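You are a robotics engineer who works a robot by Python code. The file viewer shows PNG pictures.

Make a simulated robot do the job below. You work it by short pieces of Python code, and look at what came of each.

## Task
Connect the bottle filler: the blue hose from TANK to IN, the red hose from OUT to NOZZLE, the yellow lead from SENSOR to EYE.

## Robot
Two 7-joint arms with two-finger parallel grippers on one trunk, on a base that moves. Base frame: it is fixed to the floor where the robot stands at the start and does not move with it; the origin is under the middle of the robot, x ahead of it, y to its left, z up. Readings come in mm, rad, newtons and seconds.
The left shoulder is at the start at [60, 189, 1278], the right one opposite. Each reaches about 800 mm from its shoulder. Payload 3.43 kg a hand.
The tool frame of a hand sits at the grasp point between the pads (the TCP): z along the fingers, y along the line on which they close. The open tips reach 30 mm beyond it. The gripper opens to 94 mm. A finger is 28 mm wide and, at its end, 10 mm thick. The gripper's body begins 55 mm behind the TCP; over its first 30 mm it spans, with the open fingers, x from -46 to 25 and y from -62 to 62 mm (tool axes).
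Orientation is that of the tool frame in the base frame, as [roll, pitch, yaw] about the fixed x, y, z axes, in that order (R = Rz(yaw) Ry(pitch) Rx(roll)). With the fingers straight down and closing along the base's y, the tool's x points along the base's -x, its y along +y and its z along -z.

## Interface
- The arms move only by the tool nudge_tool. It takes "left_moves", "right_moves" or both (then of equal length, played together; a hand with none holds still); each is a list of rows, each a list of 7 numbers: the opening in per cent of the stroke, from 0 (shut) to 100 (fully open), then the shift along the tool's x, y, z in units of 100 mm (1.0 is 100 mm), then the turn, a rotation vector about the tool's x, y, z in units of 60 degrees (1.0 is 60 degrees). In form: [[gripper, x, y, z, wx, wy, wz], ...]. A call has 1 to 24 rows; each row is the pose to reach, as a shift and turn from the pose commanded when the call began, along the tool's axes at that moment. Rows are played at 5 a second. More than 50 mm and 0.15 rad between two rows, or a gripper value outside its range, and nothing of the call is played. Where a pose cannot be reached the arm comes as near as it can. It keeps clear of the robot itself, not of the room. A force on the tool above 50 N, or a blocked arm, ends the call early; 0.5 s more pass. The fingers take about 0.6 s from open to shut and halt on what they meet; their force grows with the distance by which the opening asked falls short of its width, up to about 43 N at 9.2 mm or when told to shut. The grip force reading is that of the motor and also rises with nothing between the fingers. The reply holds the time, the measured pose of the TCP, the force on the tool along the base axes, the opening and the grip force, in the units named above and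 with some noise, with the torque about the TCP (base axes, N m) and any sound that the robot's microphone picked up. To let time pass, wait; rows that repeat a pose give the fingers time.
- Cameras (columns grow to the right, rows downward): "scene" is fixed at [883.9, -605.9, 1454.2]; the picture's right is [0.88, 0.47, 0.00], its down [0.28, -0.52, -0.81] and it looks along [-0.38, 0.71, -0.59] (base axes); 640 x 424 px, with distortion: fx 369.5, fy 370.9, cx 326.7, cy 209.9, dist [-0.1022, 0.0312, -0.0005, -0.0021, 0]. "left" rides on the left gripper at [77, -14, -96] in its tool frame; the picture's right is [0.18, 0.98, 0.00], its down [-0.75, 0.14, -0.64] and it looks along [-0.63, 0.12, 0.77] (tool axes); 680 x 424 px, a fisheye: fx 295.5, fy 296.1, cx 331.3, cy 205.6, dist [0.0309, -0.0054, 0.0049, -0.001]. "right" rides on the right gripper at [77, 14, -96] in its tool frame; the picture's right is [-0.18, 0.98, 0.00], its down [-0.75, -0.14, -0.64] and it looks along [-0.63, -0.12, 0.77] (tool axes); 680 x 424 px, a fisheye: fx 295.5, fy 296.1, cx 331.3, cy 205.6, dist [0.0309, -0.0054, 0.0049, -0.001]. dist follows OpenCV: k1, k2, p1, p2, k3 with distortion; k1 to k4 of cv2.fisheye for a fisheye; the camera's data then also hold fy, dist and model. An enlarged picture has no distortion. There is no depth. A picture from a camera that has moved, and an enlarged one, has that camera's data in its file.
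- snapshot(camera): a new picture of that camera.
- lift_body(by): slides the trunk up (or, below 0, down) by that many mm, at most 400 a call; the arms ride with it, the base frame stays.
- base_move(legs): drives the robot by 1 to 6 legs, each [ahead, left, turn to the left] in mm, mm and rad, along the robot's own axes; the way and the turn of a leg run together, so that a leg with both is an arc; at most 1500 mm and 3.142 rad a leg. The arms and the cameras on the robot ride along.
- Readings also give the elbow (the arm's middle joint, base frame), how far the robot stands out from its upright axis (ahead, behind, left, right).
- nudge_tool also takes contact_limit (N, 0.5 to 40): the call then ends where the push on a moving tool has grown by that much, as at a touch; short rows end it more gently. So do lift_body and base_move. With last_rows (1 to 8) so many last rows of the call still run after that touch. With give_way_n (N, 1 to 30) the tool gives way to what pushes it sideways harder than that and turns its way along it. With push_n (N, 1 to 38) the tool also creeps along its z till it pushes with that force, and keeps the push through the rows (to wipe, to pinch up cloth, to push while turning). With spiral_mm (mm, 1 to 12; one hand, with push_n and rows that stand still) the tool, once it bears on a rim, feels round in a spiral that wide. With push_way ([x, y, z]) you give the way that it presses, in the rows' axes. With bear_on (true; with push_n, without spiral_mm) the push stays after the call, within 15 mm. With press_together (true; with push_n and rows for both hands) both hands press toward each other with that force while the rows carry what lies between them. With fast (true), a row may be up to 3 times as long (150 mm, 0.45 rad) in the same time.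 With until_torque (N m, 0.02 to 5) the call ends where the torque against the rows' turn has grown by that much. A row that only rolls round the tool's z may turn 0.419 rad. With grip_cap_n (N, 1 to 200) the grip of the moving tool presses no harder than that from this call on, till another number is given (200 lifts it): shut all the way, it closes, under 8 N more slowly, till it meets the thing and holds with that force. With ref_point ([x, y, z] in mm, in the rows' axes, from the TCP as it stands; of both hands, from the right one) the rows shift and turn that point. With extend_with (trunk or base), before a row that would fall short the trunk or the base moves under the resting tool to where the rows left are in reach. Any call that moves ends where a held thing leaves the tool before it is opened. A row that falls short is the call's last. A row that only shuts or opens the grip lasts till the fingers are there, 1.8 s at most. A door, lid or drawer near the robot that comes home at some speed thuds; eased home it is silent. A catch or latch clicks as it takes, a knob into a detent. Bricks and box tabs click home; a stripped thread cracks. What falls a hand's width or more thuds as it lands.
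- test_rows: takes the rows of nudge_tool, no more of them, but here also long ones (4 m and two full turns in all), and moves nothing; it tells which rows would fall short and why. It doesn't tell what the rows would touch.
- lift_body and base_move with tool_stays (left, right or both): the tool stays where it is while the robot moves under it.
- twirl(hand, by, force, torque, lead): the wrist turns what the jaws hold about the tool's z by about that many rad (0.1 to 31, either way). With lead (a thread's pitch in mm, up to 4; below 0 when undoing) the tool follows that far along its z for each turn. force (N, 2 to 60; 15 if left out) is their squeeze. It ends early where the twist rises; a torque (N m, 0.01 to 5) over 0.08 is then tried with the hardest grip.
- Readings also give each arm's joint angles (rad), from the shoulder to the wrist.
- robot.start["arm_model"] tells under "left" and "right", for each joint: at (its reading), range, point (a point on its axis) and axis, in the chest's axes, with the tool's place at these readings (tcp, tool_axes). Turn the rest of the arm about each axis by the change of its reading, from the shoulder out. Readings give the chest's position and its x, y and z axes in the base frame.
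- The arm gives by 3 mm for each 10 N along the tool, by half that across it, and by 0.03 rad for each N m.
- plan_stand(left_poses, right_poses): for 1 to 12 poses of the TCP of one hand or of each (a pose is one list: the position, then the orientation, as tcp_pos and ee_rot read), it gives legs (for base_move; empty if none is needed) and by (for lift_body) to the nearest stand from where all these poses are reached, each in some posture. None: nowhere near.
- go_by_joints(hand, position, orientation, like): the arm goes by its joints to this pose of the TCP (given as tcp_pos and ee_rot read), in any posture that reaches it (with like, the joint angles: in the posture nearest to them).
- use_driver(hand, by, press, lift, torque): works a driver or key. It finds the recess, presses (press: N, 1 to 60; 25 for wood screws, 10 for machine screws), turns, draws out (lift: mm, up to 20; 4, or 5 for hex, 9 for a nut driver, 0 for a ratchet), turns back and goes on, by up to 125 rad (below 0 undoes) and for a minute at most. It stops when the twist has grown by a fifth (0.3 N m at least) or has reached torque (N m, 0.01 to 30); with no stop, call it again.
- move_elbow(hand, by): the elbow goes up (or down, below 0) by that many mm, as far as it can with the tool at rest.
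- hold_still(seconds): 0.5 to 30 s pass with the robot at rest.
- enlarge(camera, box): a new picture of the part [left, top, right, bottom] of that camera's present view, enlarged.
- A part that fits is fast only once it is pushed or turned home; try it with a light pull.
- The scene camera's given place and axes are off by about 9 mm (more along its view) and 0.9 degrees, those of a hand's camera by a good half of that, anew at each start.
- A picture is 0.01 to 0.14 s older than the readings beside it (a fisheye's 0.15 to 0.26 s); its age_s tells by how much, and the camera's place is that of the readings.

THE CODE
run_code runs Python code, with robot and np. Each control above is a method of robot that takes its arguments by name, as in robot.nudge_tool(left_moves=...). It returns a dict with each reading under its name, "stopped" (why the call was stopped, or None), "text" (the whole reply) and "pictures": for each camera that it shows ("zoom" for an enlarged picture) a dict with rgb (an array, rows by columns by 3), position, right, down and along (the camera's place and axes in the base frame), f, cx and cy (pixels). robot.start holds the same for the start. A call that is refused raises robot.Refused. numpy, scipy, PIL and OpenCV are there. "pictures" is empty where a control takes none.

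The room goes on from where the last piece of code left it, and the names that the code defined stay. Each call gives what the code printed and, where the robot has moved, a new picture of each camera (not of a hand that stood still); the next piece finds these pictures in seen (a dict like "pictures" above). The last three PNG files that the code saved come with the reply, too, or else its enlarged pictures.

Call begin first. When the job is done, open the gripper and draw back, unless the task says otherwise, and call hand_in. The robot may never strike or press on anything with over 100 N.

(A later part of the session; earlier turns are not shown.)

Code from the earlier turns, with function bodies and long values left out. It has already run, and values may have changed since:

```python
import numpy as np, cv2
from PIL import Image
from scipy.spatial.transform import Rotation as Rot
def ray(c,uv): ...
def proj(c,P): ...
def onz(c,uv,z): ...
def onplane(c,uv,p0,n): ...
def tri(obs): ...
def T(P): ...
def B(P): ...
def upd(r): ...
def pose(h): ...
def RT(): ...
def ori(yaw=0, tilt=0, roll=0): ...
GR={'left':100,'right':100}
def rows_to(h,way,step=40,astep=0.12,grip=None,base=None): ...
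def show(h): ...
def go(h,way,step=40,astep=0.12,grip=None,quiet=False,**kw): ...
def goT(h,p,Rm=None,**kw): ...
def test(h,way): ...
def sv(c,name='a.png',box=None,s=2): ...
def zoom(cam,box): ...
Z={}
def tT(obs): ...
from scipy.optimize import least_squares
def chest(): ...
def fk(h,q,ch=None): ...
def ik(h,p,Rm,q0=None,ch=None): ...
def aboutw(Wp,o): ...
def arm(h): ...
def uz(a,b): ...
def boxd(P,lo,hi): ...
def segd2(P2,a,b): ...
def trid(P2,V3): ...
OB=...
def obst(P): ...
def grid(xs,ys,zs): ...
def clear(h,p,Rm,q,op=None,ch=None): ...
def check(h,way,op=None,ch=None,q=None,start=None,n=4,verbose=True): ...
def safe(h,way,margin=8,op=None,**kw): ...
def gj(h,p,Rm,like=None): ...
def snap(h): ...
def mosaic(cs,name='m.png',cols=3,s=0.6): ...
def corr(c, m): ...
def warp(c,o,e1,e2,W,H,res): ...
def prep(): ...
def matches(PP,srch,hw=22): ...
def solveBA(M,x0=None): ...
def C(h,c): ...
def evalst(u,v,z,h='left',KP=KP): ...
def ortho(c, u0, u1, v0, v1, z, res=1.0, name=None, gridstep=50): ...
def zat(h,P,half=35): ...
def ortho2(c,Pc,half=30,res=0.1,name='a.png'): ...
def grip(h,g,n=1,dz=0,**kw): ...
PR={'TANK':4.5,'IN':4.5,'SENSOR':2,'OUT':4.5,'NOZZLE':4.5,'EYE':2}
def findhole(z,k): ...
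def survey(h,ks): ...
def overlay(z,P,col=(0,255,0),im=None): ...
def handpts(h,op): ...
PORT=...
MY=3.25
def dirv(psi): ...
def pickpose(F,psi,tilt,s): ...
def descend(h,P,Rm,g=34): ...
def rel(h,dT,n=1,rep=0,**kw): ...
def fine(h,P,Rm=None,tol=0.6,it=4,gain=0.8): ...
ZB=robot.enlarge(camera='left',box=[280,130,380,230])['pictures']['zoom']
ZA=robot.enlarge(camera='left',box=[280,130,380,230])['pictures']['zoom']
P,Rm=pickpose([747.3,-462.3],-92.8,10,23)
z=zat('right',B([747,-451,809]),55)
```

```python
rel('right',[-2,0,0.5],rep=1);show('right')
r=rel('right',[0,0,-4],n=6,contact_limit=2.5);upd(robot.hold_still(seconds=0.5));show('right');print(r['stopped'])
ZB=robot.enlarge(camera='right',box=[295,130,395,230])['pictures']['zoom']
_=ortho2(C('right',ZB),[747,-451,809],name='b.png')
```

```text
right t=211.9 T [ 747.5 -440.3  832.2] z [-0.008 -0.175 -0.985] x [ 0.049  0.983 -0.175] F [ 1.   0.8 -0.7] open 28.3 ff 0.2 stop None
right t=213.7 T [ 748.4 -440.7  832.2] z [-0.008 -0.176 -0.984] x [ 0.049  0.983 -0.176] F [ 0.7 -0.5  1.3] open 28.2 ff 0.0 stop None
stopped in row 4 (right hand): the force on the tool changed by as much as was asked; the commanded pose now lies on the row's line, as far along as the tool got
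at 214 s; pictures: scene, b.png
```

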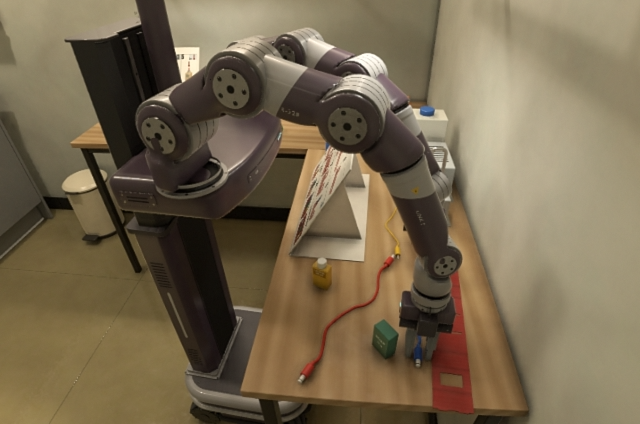

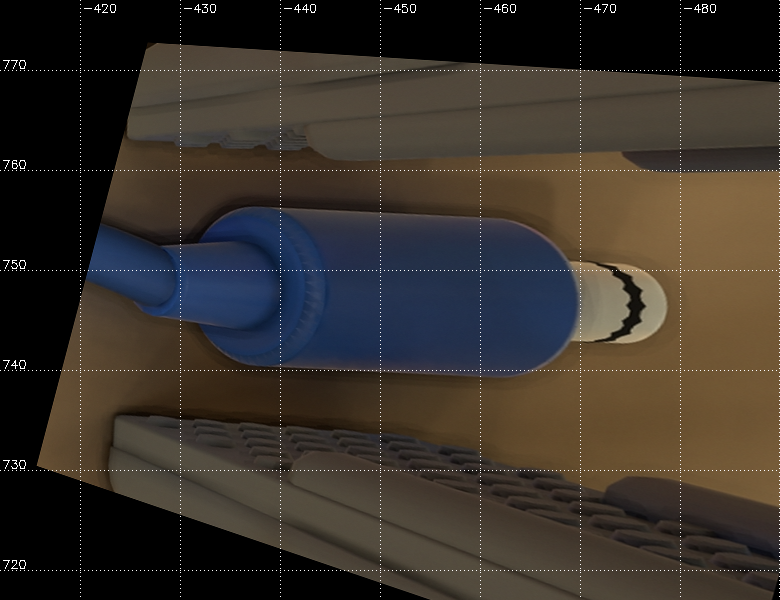

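```python
grip('right',0,n=2)
PL={}
def setplug(h,F):
    p,Rm=pose(h);f=Rm.T@(B(F)-p);f[1]=0
    a=Rm.T@B(dirv(0))*0;zt=Rm.T@np.array([0,0,1.]);a=np.array([-abs(zt[2]),0,abs(zt[0])]);a/=np.linalg.norm(a)
    PL[h]=(f,a);print(h,'face',f,'axis',a)
setplug('right',[747.2,-463.2,809]);setplug('left',[763.9,-92.8,809])
BOX={'left':[280,130,380,230],'right':[295,130,395,230]}
def inhand(h): return robot.enlarge(camera=h,box=BOX[h])['pictures']['zoom']
REF={h:inhand(h) for h in BOX}
def rows_n(h,way,ns):
    p0,Rm=pose(h);rows=[];pa,Ra=p0,Rm
    for (pb,Rb),n in zip(way,ns):
        rv=Rot.from_matrix(Ra.T@Rb).as_rotvec()
        for i in range(1,n+1):
            p=pa+(pb-pa)*i/n;Rr=Ra@Rot.from_rotvec(rv*i/n).as_matrix()
            rows.append([float(x) for x in [GR[h],*(Rm.T@(p-p0)/100),*(Rot.from_matrix(Rm.T@Rr).as_rotvec()/(np.pi/3))]])
        pa,Ra=pb,Rb
    return rows
def plugpts(h,p,Rm):
    f,a=PL[h];return p+(f+np.array([-35,-25,0,13])[:,None]*a)@Rm.T
def both(wl,wr,step=20,astep=0.1,margin=8,dry=False,**kw):
    wl=[(B(P),ori(*o)) for P,o in wl];wr=[(B(P),ori(*o)) for P,o in wr]
    ns=[];prev={h:pose(h) for h in('left','right')}
    for a,b in zip(wl,wr):
        n=1
        for h,(p,Rm) in (('left',a),('right',b)):
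            n=max(n,int(np.ceil(max(np.linalg.norm(p-prev[h][0])/step,Rot.from_matrix(prev[h][1].T@Rm).magnitude()/astep))));prev[h]=(p,Rm)
        ns.append(n)
        pl,pr=plugpts('left',*a),plugpts('right',*b)
        print('  rear gap %.0f'%np.linalg.norm(pl[0]-pr[0]),'tips',T(pl[3]).round(0),T(pr[3]).round(0))
    d1,e1_=check('left',wl,op=15,n=3);d2,e2_=check('right',wr,op=15,n=3)
    L,R_=rows_n('left',wl,ns),rows_n('right',wr,ns);assert len(L)<=24,len(L)
    t=robot.test_rows(left_moves=L,right_moves=R_)['text'];print(t)
    if dry: return
    if min(d1,d2)<margin or max(e1_,e2_)>2 or 'short' in t: raise RuntimeError('not safe')
    r=upd(robot.nudge_tool(left_moves=L,right_moves=R_,**kw));show('left');show('right')
    if 'leant' in r['text'] or 'out of reach' in r['text'] or r['stopped']: print(r['text']);raise RuntimeError('stopped')
    return r
print(np.linalg.norm(plugpts('left',*pose('left'))[0]-plugpts('right',*pose('right'))[0]))
both([([764,-122,860],(87.5,21)),([760,-122,910],(87.5,10))],[([748,-437,860],(-92.8,10)),([748,-425,910],(-92.8,5))],step=12)
upd(robot.hold_still(seconds=0.5))
def cmp(name='a.png'):
    Image.fromarray(np.vstack([np.hstack([REF[h]['rgb'],inhand(h)['rgb']]) for h in BOX])).resize((1000,1000)).save(name)
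cmp()
```

```text
right t=214.5 T [ 748.2 -440.6  832.2] z [-0.008 -0.175 -0.985] x [ 0.049  0.983 -0.175] F [-0.3 -0.8 -0.1] open 14.4 ff 42.9 stop None
right face [-18.229   0.     26.806] axis [-0.985  0.     0.175]
left face [-15.972   0.     31.841] axis [-0.933  0.     0.359]
300.7874619214414
  rear gap 294 tips [766. -83. 836.] [ 746. -473.  837.]
  rear gap 276 tips [761. -88. 879.] [ 746. -458.  884.]
 check left ikerr 0.0 [('fing/noz', 62), ('box/noz', 68), ('box/eye', 72)] q [-0.39  1.02  0.27  1.22 -0.25  0.7   2.13]
 check right ikerr 0.0 [('fing2/green', 22), ('fing/green', 27), ('body/green', 31)] q [ 0.12  0.81  0.53  1.26 -0.17  0.54  1.63]
every row is in reach
left t=216.5 T [ 760.3 -122.1  912. ] z [ 0.01   0.175 -0.985] x [-0.042 -0.984 -0.175] F [-0.7  0.4 -0.8] open 14.7 ff 43.1 stop None
right t=216.5 T [ 746.7 -424.1  909.7] z [-0.009 -0.089 -0.996] x [ 0.047  0.995 -0.089] F [-0.3 -0.2 -0.7] open 14.4 ff 43.2 stop None
at 217 s; pictures: scene, right, left, a.png
```

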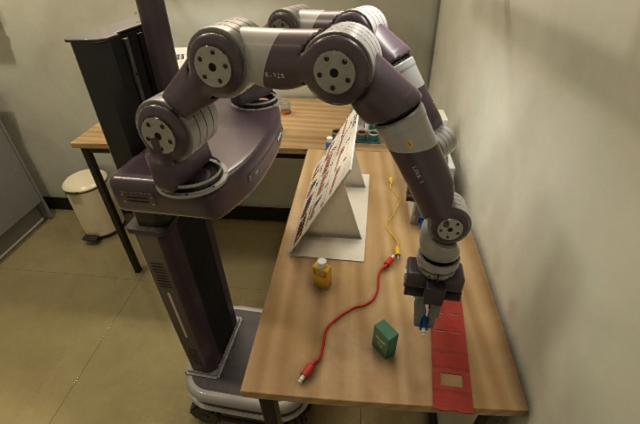

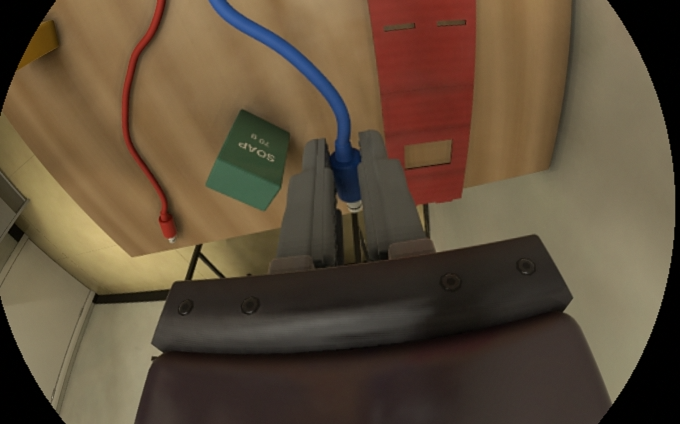

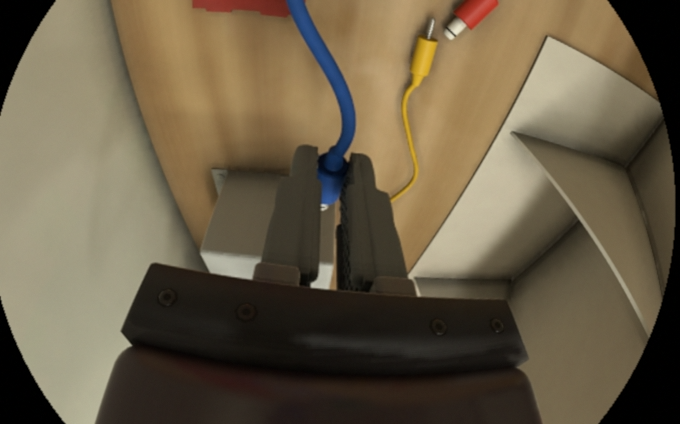

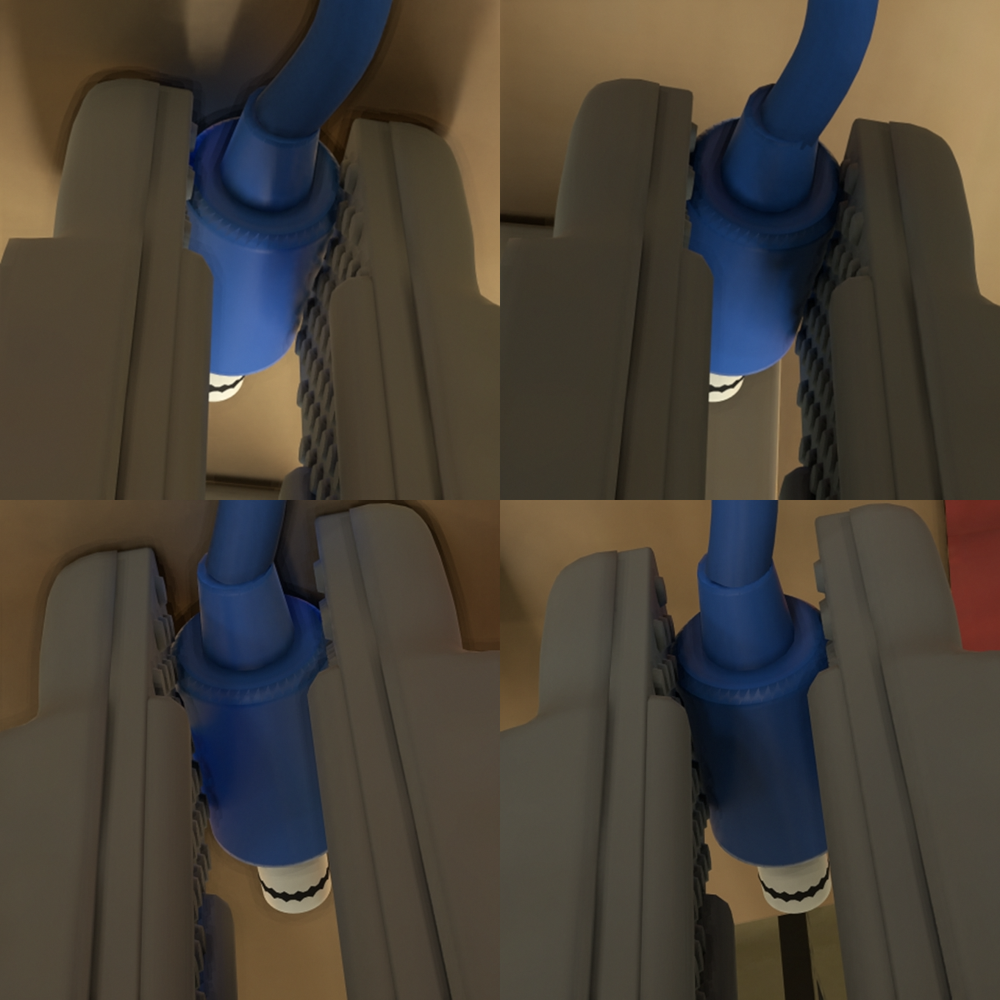

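```python
both([([720,-115,905],(72,3)),([692,-100,888],(60,0))],[([722,-412,910],(-75,0)),([694,-392,905],(-60,0))],step=12,astep=0.08)
upd(robot.hold_still(seconds=0.5));cmp()
```

```text
rear gap 266 tips [729. -86. 870.] [ 730. -442.  881.]
  rear gap 264 tips [706. -76. 851.] [ 710. -419.  876.]
 check left ikerr 0.0 [('body/support', 56), ('box/eye', 61), ('fing/noz', 66)] q [-0.32  0.84  0.44  1.53  0.    0.33  1.38]
 check right ikerr 0.0 [('fing/green', 8), ('fing2/green', 38), ('body/green', 93)] q [ 0.11  0.67  0.64  1.46 -0.01  0.37  0.93]
every row is in reach
left t=219.4 T [692.2 -99.5 888.2] z [-0.003 -0.003 -1.   ] x [-0.5   -0.866  0.004] F [ 0.2  0.  -0.5] open 14.7 ff 43.6 stop None
right t=219.4 T [ 694.1 -391.1  905.5] z [-0.     0.003 -1.   ] x [-0.499  0.867  0.003] F [ 0.5 -1.2 -0.8] open 14.4 ff 42.7 stop None
at 220 s; pictures: scene, right, left, a.png
```

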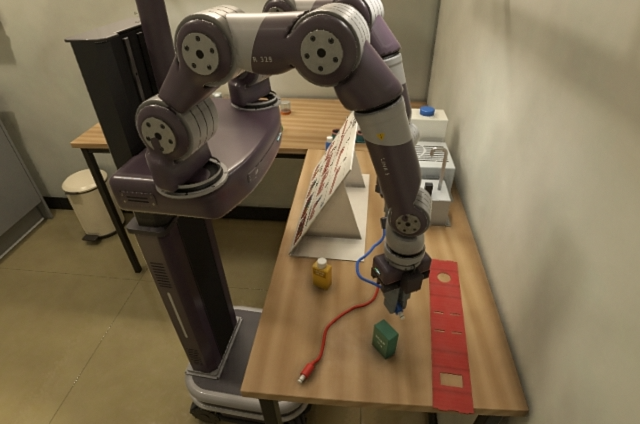

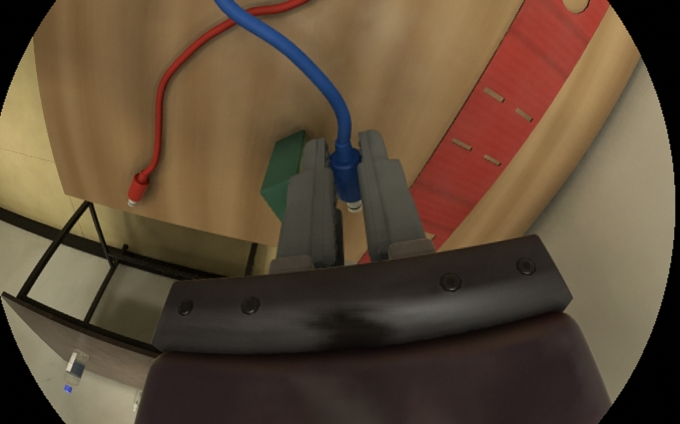

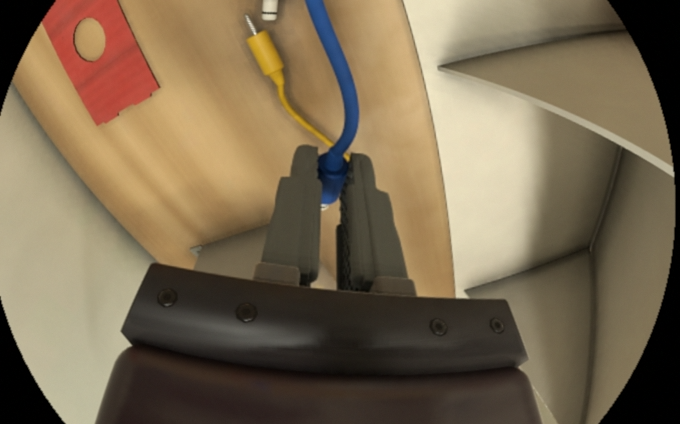

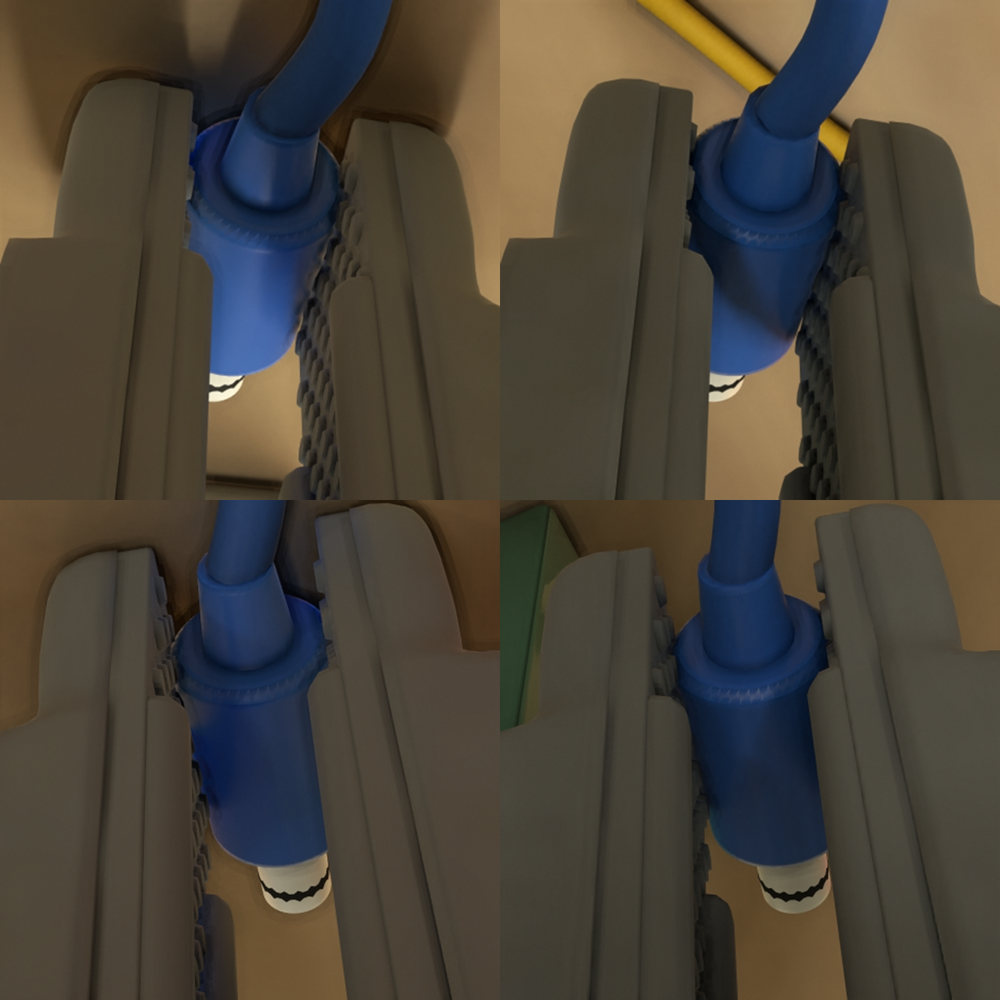

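```python
print(T(onz(C('scene',seen['scene']),(357,268),870)))
r=upd(robot.base_move(legs=[[0,72,0]]));print(r['stopped'],T([*r['robot x, y, heading'][:2],0]),r['robot x, y, heading']);show('left');show('right')
assert not r['stopped']
both([([698,60,888],(60,0)),([690,170,888],(60,0))],[([700,-238,895],(-60,0)),([700,-128,890],(-60,0))],step=15)
```

```text
[ 612.034 -295.053  870.   ]
None [248.816 -80.665   0.   ] [261.4, 9.3, 0.331]
left t=221.4 T [693.  -25.4 887.2] z [-0.004 -0.004 -1.   ] x [-0.5   -0.866  0.006] F [-0.6  0.6 -0.4] open 14.7 ff 42.7 stop None
right t=221.4 T [ 695.6 -319.4  904.8] z [ 0.002  0.001 -1.   ] x [-0.499  0.867  0.   ] F [ 0.7  0.3 -0.5] open 14.4 ff 42.9 stop None
  rear gap 270 tips [712.  84. 851.] [ 716. -265.  866.]
  rear gap 270 tips [704. 194. 851.] [ 716. -155.  861.]
 check left ikerr 0.0 [('fing2/fill', 10), ('fing/fill', 13), ('body/neck', 13)] q [0.18 0.79 0.48 1.6  0.   0.27 0.88]
 check right ikerr 0.0 [('body/support', 63), ('body/eye', 65), ('body/noz', 72)] q [-0.36  0.79  0.59  1.34 -0.    0.42  1.39]
every row is in reach
left t=225.9 T [690.8 167.7 886.9] z [-0.004 -0.004 -1.   ] x [-0.501 -0.865  0.006] F [ 0.2 -0.1 -0.3] open 14.7 ff 43.2 stop None
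right t=225.9 T [ 700.  -127.7  890.1] z [ 0.002  0.002 -1.   ] x [-0.499  0.867  0.001] F [ 0.2  0.5 -0.9] open 14.4 ff 43.1 stop None
at 226 s; pictures: scene, right, left
```

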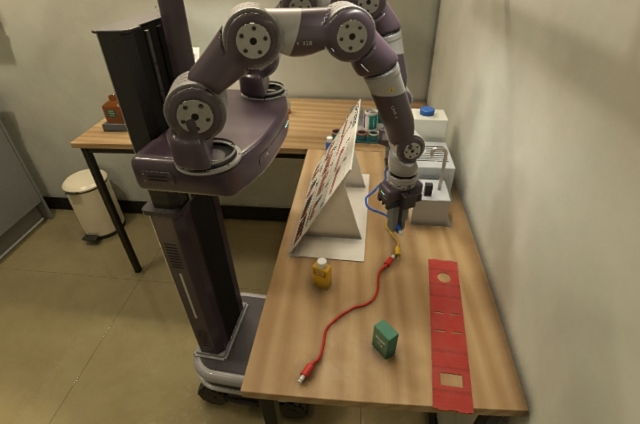

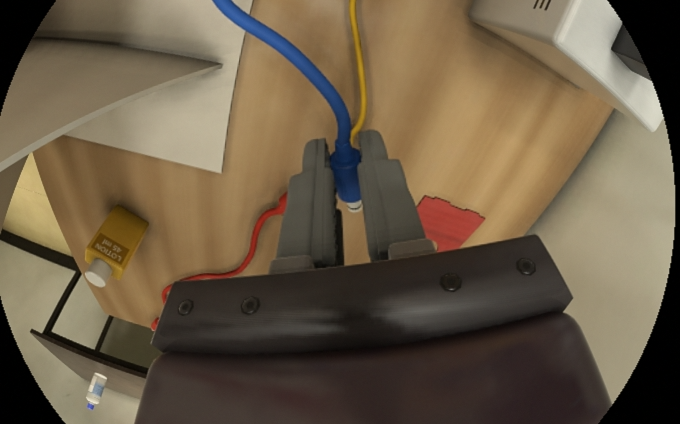

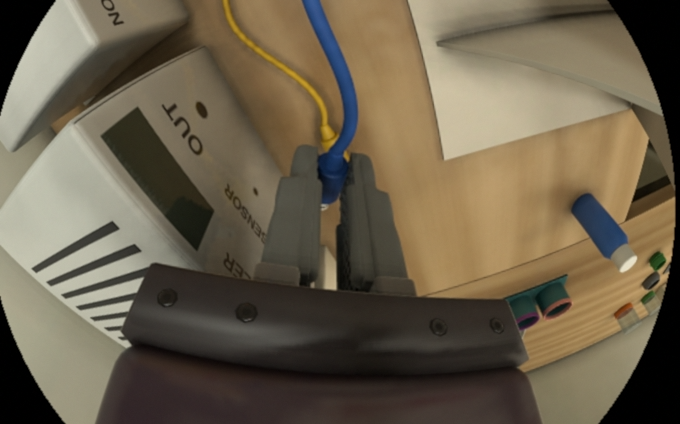

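```python
wl=[([664,235,885],(60,0)),([650,305,882],(50,5)),([666,314,879],(15,17)),([674,314,877],(MY,21))]
wr=[([698,-62,888],(-60,0)),([698,15,888],(-62,0)),([698,45,888],(-65,0)),([698,50,888],(-65,0))]
both(wl[:2],wr[:2],step=15)
both(wl[2:],wr[2:],step=12,astep=0.07)
arm('left');arm('right');upd(robot.hold_still(seconds=0.5));cmp()
```

```text
rear gap 271 tips [678. 259. 848.] [714. -89. 859.]
  rear gap 269 tips [670. 329. 848.] [713. -12. 859.]
 check left ikerr 0.0 [('body/tank', 14), ('box/tank', 19), ('fing2/fill', 23)] q [ 0.53  0.78  0.52  1.59 -0.18  0.16  0.54]
 check right ikerr 0.0 [('body/neck', 12), ('fing2/noz', 17), ('body/eye', 18)] q [-0.65  1.01  0.42  1.08 -0.    0.63  1.71]
every row is in reach
left t=228.7 T [647.9 305.7 882.8] z [ 0.061  0.07  -0.996] x [-0.636 -0.766 -0.093] F [ 0.1  1.2 -0.2] open 14.7 ff 42.6 stop None
right t=228.7 T [696.   14.8 888.2] z [-0.007  0.002 -1.   ] x [-0.473  0.881  0.005] F [ 0.2 -0.2  0.4] open 14.4 ff 43.0 stop None
  rear gap 254 tips [702. 324. 852.] [711.  17. 859.]
  rear gap 251 tips [713. 316. 853.] [711.  22. 859.]
 check left ikerr 0.0 [('body/tank', 22), ('box/tank', 25), ('fing/tank', 25)] q [ 0.63  0.89  0.38  1.76 -0.76 -0.28  0.22]
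 check right ikerr 0.0 [('body/neck', 13), ('fing2/noz', 17), ('fing/noz', 21)] q [-0.7   1.09  0.36  0.98 -0.    0.71  1.82]
every row is in reach
left t=232.3 T [675.2 313.7 878.5] z [ 0.359  0.021 -0.933] x [-0.932 -0.049 -0.36 ] F [0.  0.4 0.1] open 14.7 ff 42.9 stop None
right t=232.3 T [699.9  48.7 887.6] z [ 0.001 -0.001 -1.   ] x [-0.422  0.906 -0.001] F [-0.6 -1.2  0.1] open 14.4 ff 42.7 stop None
left q [ 0.632  0.878  0.38   1.77  -0.756 -0.281  0.206]
[[314.0, 109.0, 1219.0], [414.0, 179.0, 1320.0], [546.0, 273.0, 1336.0], [582.0, 298.0, 1254.0], [599.0, 310.0, 1071.0]]
right q [-0.7    1.084  0.368  0.986  0.     0.703  1.815]
[[306.0, -268.0, 1219.0], [415.0, -180.0, 1293.0], [541.0, -78.0, 1277.0], [605.0, -27.0, 1234.0], [698.0, 48.0, 1093.0]]
at 233 s; pictures: scene, right, left, a.png
```

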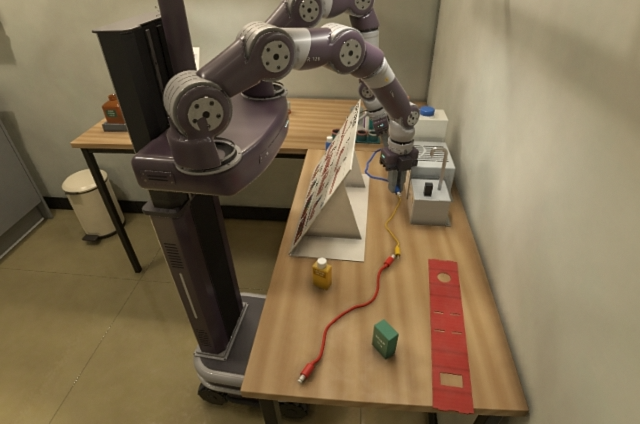

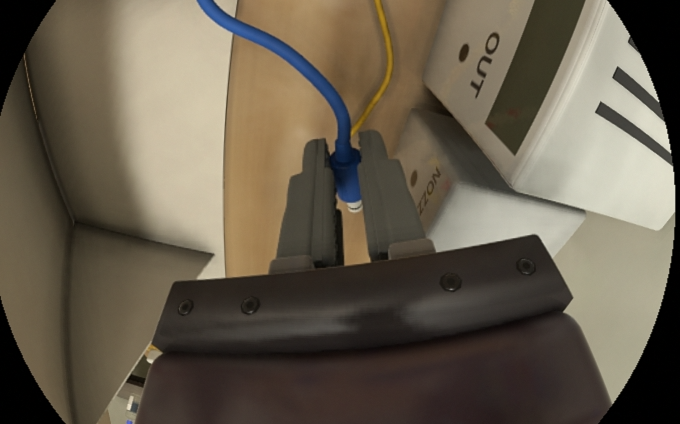

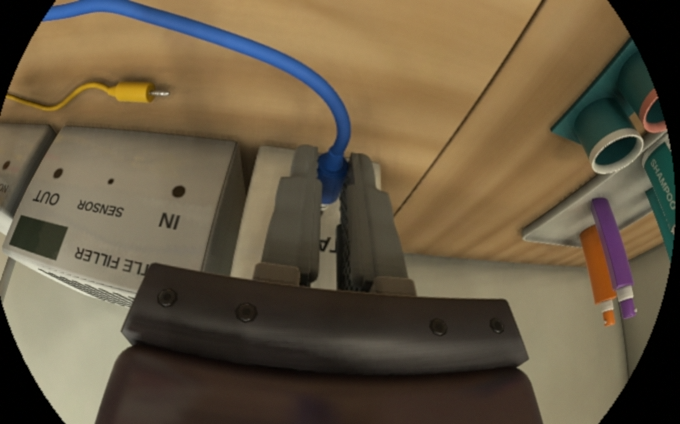

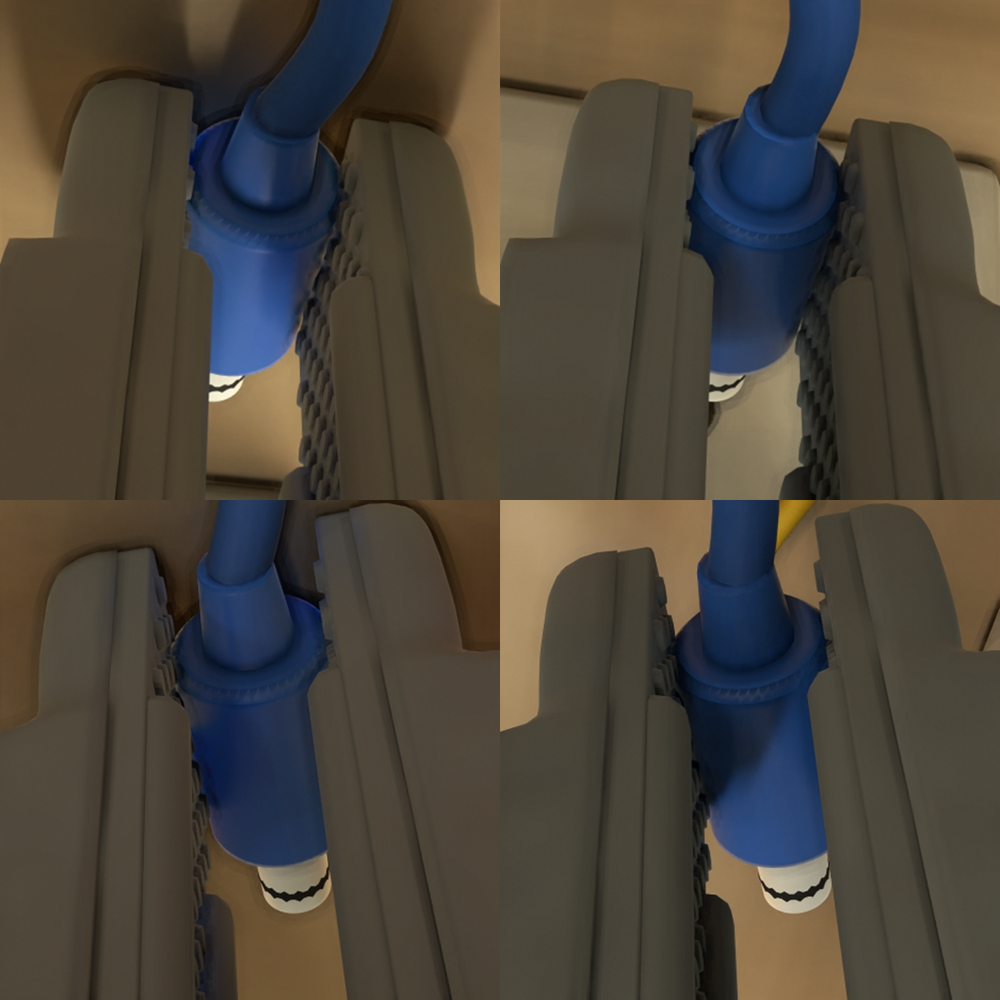

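```python
def circ(c0_,a,r,n=72):
    a=a/np.linalg.norm(a);b=np.cross(a,[0.3,0.1,1.]);b/=np.linalg.norm(b);c_=np.cross(a,b);t=np.linspace(0,2*np.pi,n)[:,None]
    return c0_+r*(np.cos(t)*b+np.sin(t)*c_)
def drawc(im,z,P,col,s=1):
    uv=proj(z,P)*s+(s-1)/2
    for x,y in uv:
        if abs(x)<5000 and abs(y)<5000: cv2.circle(im,(int(round(x)),int(round(y))),1,col,-1)
NM=B(dirv(MY))
DIM={'hose':[(-25.3,8),(0,8),(9.3,4),(13,3.5)],'jack':[(-24,6.25),(0,6.25),(13,1.75)]}
def view(h,k=None,kind='hose',box=None,name='a.png',s=1.5):
    r=robot.enlarge(camera=h,box=box or BOX[h]);z=C(h,r['pictures']['zoom']);p,Rm=pose(h);f,a=PL[h]
    im=cv2.resize(z['rgb'],None,fx=s,fy=s,interpolation=cv2.INTER_CUBIC)
    im=(255*(im/255.)**0.7).astype(np.uint8)
    for s_,r_ in DIM[kind]: drawc(im,z,circ(p+Rm@(f+s_*a),Rm@a,r_),(0,255,0),s)
    for kk in PORT: drawc(im,z,circ(B(PORT[kk]),NM,4.6 if PR[kk]>3 else 2.35),(255,0,0),s)
    if name: Image.fromarray(im).save(name)
    tip=T(p+Rm@(f+13*a));print('tip',tip.round(1),'axis',T(Rm@a))
    if k: print('tip-port (along,left,up)',(Rot.from_euler('z',-MY,degrees=True).apply(tip-PORT[k])).round(1))
    return z
z=view('left','TANK')
z=view('left',box=[140,150,260,240],name='b.png',s=1)
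```

```text
tip [714.4 315.7 854.7] axis [0.999 0.053 0.002]
tip-port (along,left,up) [-12.7  -0.6   3.7]
tip [714.4 315.7 854.7] axis [0.999 0.053 0.002]
at 237 s; pictures: a.png, b.png
```

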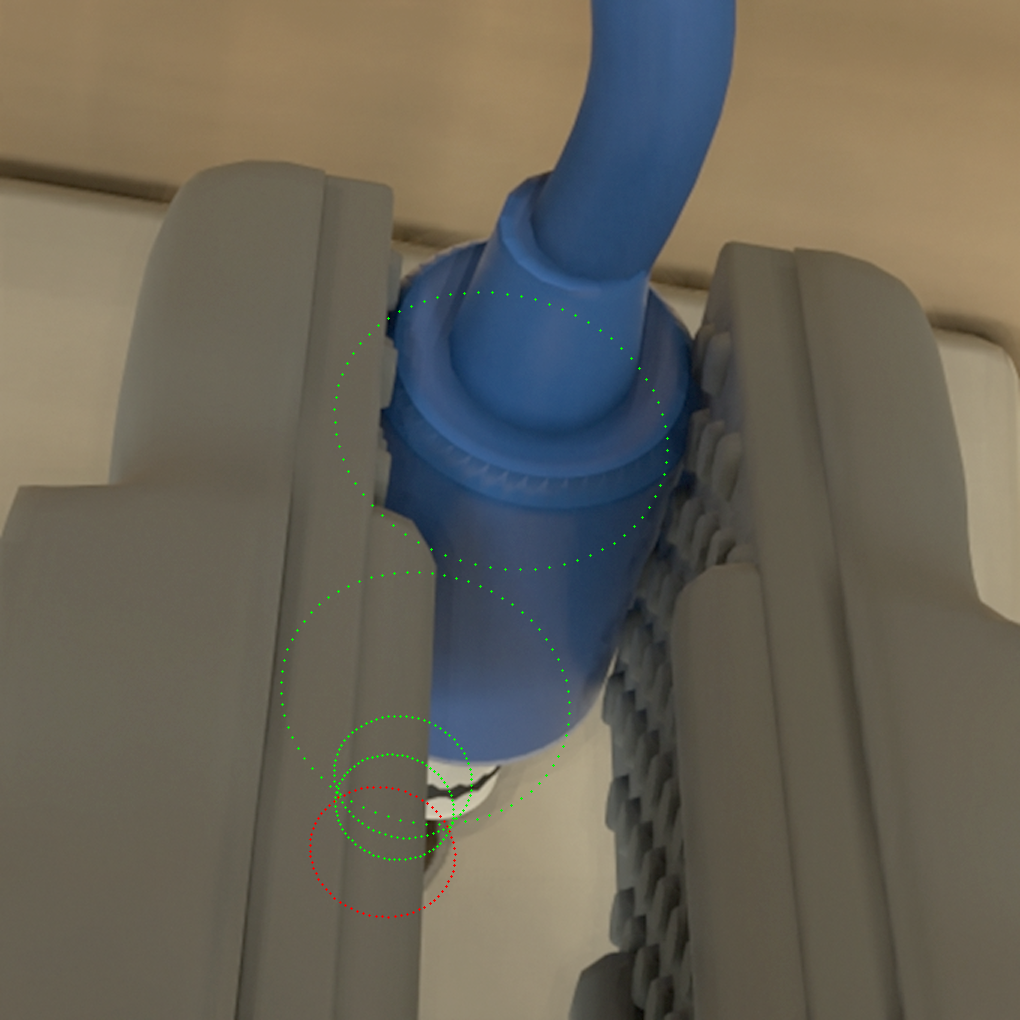

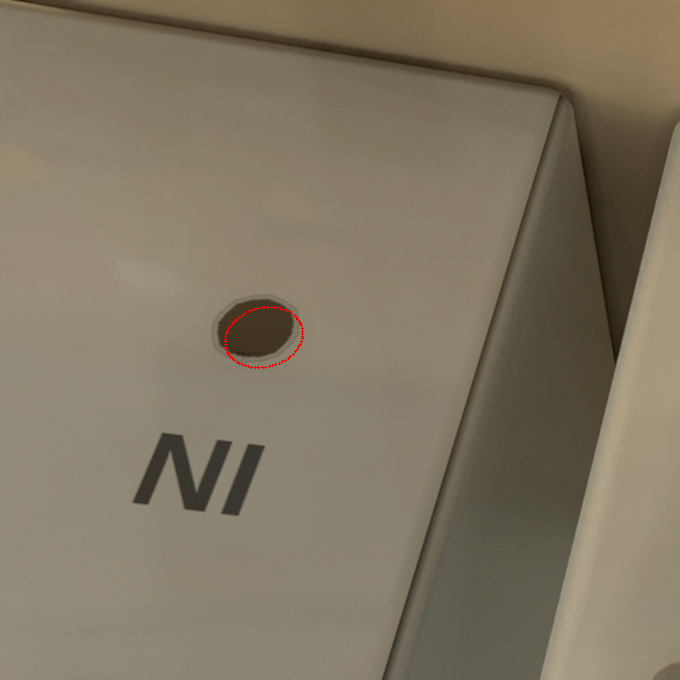

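```python
for i in range(3):
    upd(robot.hold_still(seconds=0.5));p,Rm=pose('left')
    c=robot.snapshot(camera='left')['pictures']['left'];zz=robot.enlarge(camera='left',box=BOX['left'])['pictures']['zoom']
    print(T(p),Rm.T@(c['position']-p),Rm.T@(zz['position']-p),Rm.T@c['right'],Rm.T@c['along'])
print(PL, {k:v for k,v in zz.items() if k!='rgb'})
print(T(REF['left']['position']))
```

```text
[675.044 313.53  878.6  ] [ 78.04  -13.053 -95.83 ] [ 78.077 -13.145 -95.844] [0.184 0.983 0.003] [-0.631  0.116  0.767]
[675.044 313.53  878.6  ] [ 78.077 -13.145 -95.844] [ 78.04  -13.053 -95.83 ] [0.184 0.983 0.003] [-0.631  0.116  0.767]
[675.044 313.53  878.6  ] [ 78.04  -13.053 -95.83 ] [ 78.04  -13.053 -95.83 ] [0.184 0.983 0.003] [-0.631  0.116  0.767]
{'right': (array([-18.229,   0.   ,  26.806]), array([-0.985,  0.   ,  0.175])), 'left': (array([-15.972,   0.   ,  31.841]), array([-0.933,  0.   ,  0.359]))} {'position': array([433.5, 471.3, 939.8]), 'right': array([-0.542,  0.838, -0.067]), 'down': array([0.379, 0.315, 0.871]), 'along': array([ 0.75 ,  0.447, -0.488]), 'f': 1953.8, 'cx': 349.0, 'cy': 514.9, 'age_s': 0.188}
[ 772.307 -225.334  895.9  ]
at 241 s; pictures: scene, 329_zoom.png, 332_zoom.png, 335_zoom.png
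```

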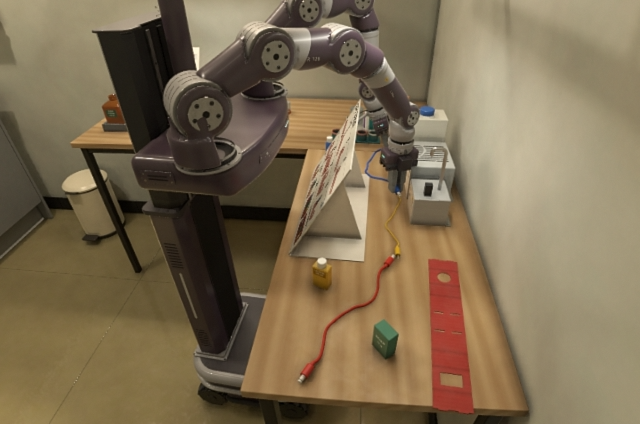

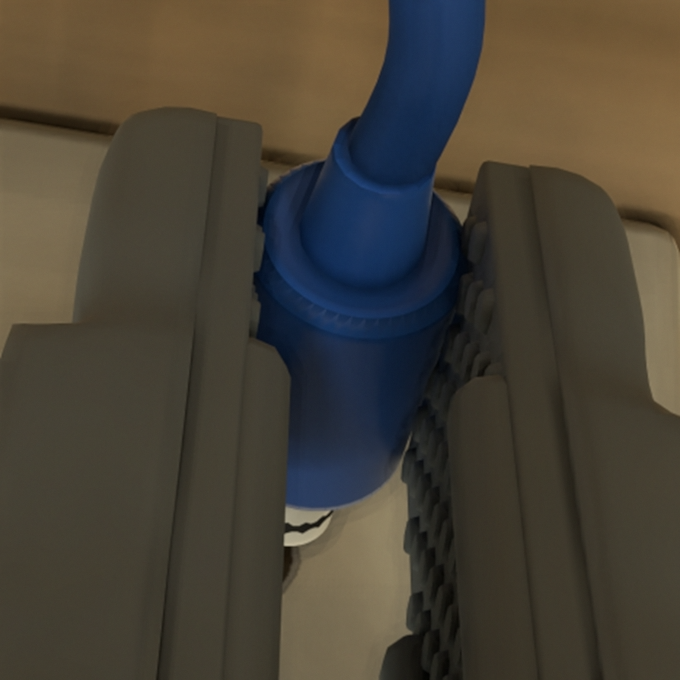

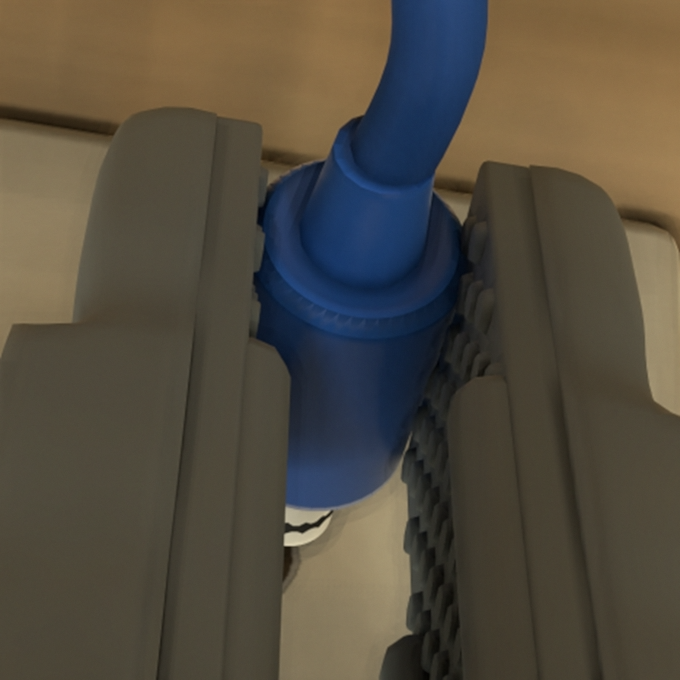

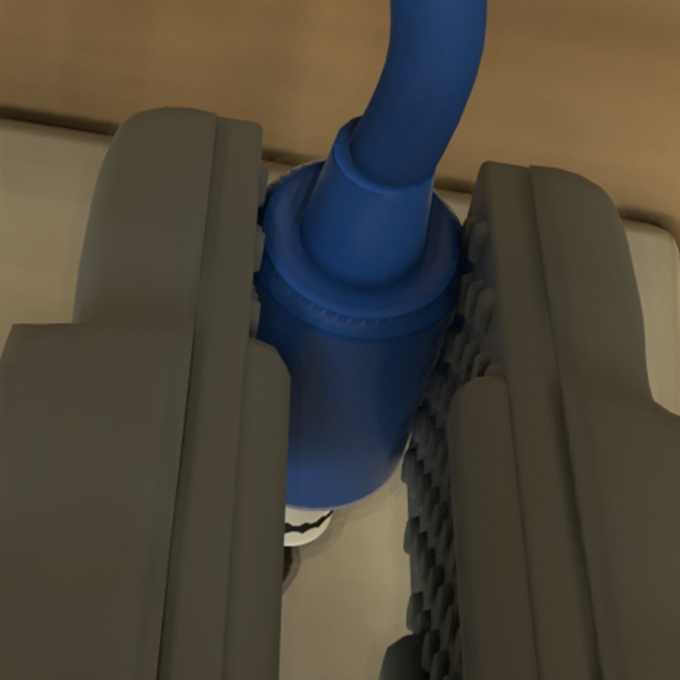

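```python
def camR(c):
    Rc=np.stack([c['right'],c['down'],c['along']],1).astype(float);U,_,Vt=np.linalg.svd(Rc);return U@Vt
MR={}
for h,sg in (('left',1),('right',-1)):
    al=np.array([-0.630,0.1175*sg,0.7676]);rt=np.array([0.1835*sg,0.983,0.]);al/=np.linalg.norm(al);rt-=al*(al@rt);rt/=np.linalg.norm(rt)
    MR[h]=(np.array([77,-14*sg,-96.]),np.stack([rt,np.cross(al,rt),al],1))
def toolfrom(h,c):
    Rm=camR(c)@MR[h][1].T;return np.array(c['position'])-Rm@MR[h][0],Rm
def sdfplug(P,f,a,kind):
    s_=(P-f)@a;r_=np.linalg.norm(P-f-s_[...,None]*a,axis=-1)
    def rc(s0,s1,R,fl):
        q=np.stack([r_-(R-fl),np.abs(s_-(s0+s1)/2)-((s1-s0)/2-fl)],-1);return np.linalg.norm(np.maximum(q,0),axis=-1)+np.minimum(q.max(-1),0)-fl
    L,R,Lt,Rt,fl,flt=kind
    return rc(-L,0,R,fl),rc(-3,Lt,Rt,flt)
KD={'hose':[25.5,7.9,13,4,0.9,1.0],'jack':[24,6.25,13,1.75,0.8,1.0]}
def rayd(z,uv,f,a,kd,part):
    d=np.atleast_2d(ray(z,uv));o_=np.array(z['position']);t0=np.linalg.norm(f-o_)
    t=t0+np.arange(-40,25,0.2);P=o_+d[:,None,:]*t[None,:,None]
    return sdfplug(P,f,a,kd)[part].min(1)
def fitplug(h,zraw,body,tip,kind='hose',sig=(3,1.5,3,0.015,0.015),s=1.5):
    z=C(h,zraw);p,Rm=toolfrom(h,zraw);f0,a0=PL[h];body=(np.array(body,float)-(s-1)/2)/s;tip=(np.array(tip,float)-(s-1)/2)/s
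    def mk(x): return f0+x[:3],Rot.from_rotvec([0,x[3],x[4]]).apply(a0)
    def fn(x):
        f,a=mk(x);F,A=p+Rm@f,Rm@a
        return np.r_[rayd(z,body,F,A,KD[kind],0)/0.12,rayd(z,tip,F,A,KD[kind],1)/0.12,x/np.array(sig)]
    so=least_squares(fn,np.zeros(5),x_scale=sig,diff_step=None,jac='3-point');print('dx',so.x,'res',(so.fun[:-5]*0.12).round(2));return mk(so.x)
def view(h,k=None,kind='hose',box=None,name='a.png',s=1.5,off=np.zeros(3)):
    zraw=robot.enlarge(camera=h,box=box or BOX[h])['pictures']['zoom'];z=C(h,zraw);p,Rm=toolfrom(h,zraw);f,a=PL[h]
    im=cv2.resize(z['rgb'],None,fx=s,fy=s,interpolation=cv2.INTER_CUBIC)
    im=(255*(im/255.)**0.7).astype(np.uint8)
    L,R,Lt,Rt,fl,flt=KD[kind]
    for s_,r_ in [(-L+0.5,R-0.1),(-0.5,R-0.1),(Lt-0.5,Rt-0.15)]: drawc(im,z,circ(p+Rm@(f+s_*a),Rm@a,r_),(0,255,0),s)
    for kk in PORT: drawc(im,z,circ(B(PORT[kk]+off),NM,4.6 if PR[kk]>3 else 2.35),(255,0,0),s)
    if name: Image.fromarray(im).save(name)
    tip=T(p+Rm@(f+Lt*a))
    if k: print('axis',T(Rm@a),'tip-port (along,left,up)',(Rot.from_euler('z',-MY,degrees=True).apply(tip-PORT[k]-off)).round(1))
    return zraw
zr=robot.enlarge(camera='left',box=BOX['left'])['pictures']['zoom']
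PL['left']=fitplug('left',zr,[(480,241),(440,257),(405,288),(652,285),(680,318),(693,345),(635,600),(615,655),(430,758),(480,762),(530,755),(570,733),(592,705)],[(428,820),(460,817),(485,800),(498,772)])
print(PL['left'])
def portoff(h,k):
    z=zat(h,B(PORT[k]),25);uv,a,w=findhole(z,k);o_=T(onplane(z,uv,B(PORT[k]),NM))-PORT[k];print(k,'seen off by',o_.round(2),'area %.2f'%a);return o_
off=portoff('left','IN');portoff('left','SENSOR')
_=view('left','TANK',off=off)
```

```text
dx [ 1.31   1.023  1.85  -0.025 -0.003] res [ 0.06  0.02 -0.08  0.03 -0.03 -0.09  0.07  0.08  0.   -0.15 -0.04  0.01 -0.06  0.06  0.09  0.03 -0.07]
(array([-14.662,   1.023,  33.691]), array([-0.942,  0.003,  0.336]))
IN seen off by [ 0.08 -1.42 -1.07] area 0.83
SENSOR seen off by [ 0.07 -1.21 -0.64] area 1.01
axis [0.998 0.056 0.028] tip-port (along,left,up) [-14.    2.6   2.5]
at 245 s; pictures: a.png
```

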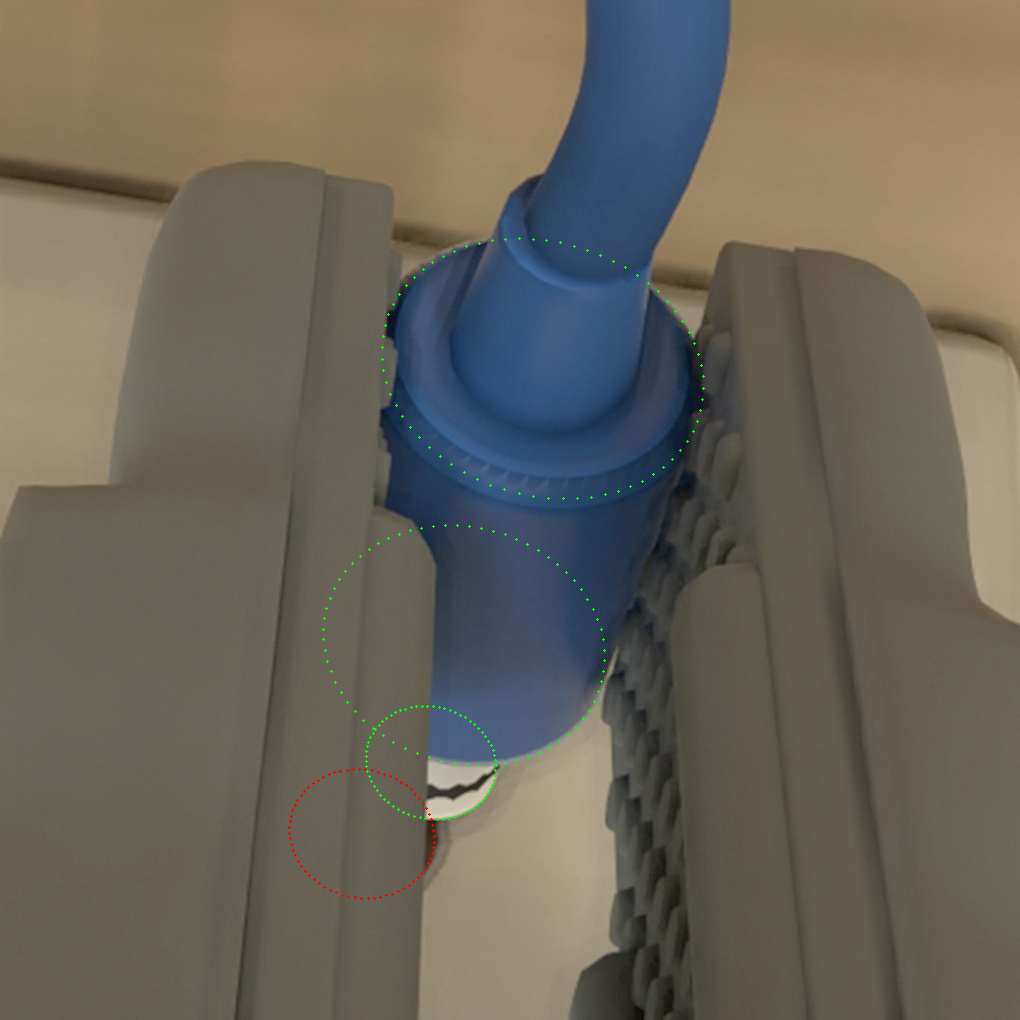

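```python
def relM(h,d,n=1,rep=1,**kw):
    return rel(h,Rot.from_euler('z',MY,degrees=True).apply(d),n=n,rep=rep,**kw)
def aim(h,k,ref,kind='hose',name='a.png'):
    upd(robot.hold_still(seconds=0.5))
    off=np.mean([portoff(h,r_) for r_ in ref],0) if ref else np.zeros(3)
    zraw=view(h,k,kind=kind,off=off,name=name);p,Rm=toolfrom(h,zraw);f,a=PL[h]
    return Rot.from_euler('z',-MY,degrees=True).apply(T(p+Rm@(f+KD[kind][2]*a))-PORT[k]-off)
relM('left',[9,-2.4,-2.3],n=5);show('left')
e=aim('left','TANK',['IN'])
```

```text
left t=248.4 T [684.5 311.2 874.5] z [ 0.36   0.022 -0.933] x [-0.931 -0.049 -0.361] F [ 0.5 -0.2 -0.8] open 14.7 ff 42.7 stop None
IN seen off by [ 0.02 -0.41 -0.56] area 0.81
axis [0.998 0.055 0.026] tip-port (along,left,up) [-3.8 -0.3 -0.9]
at 249 s; pictures: scene, left, a.png
```

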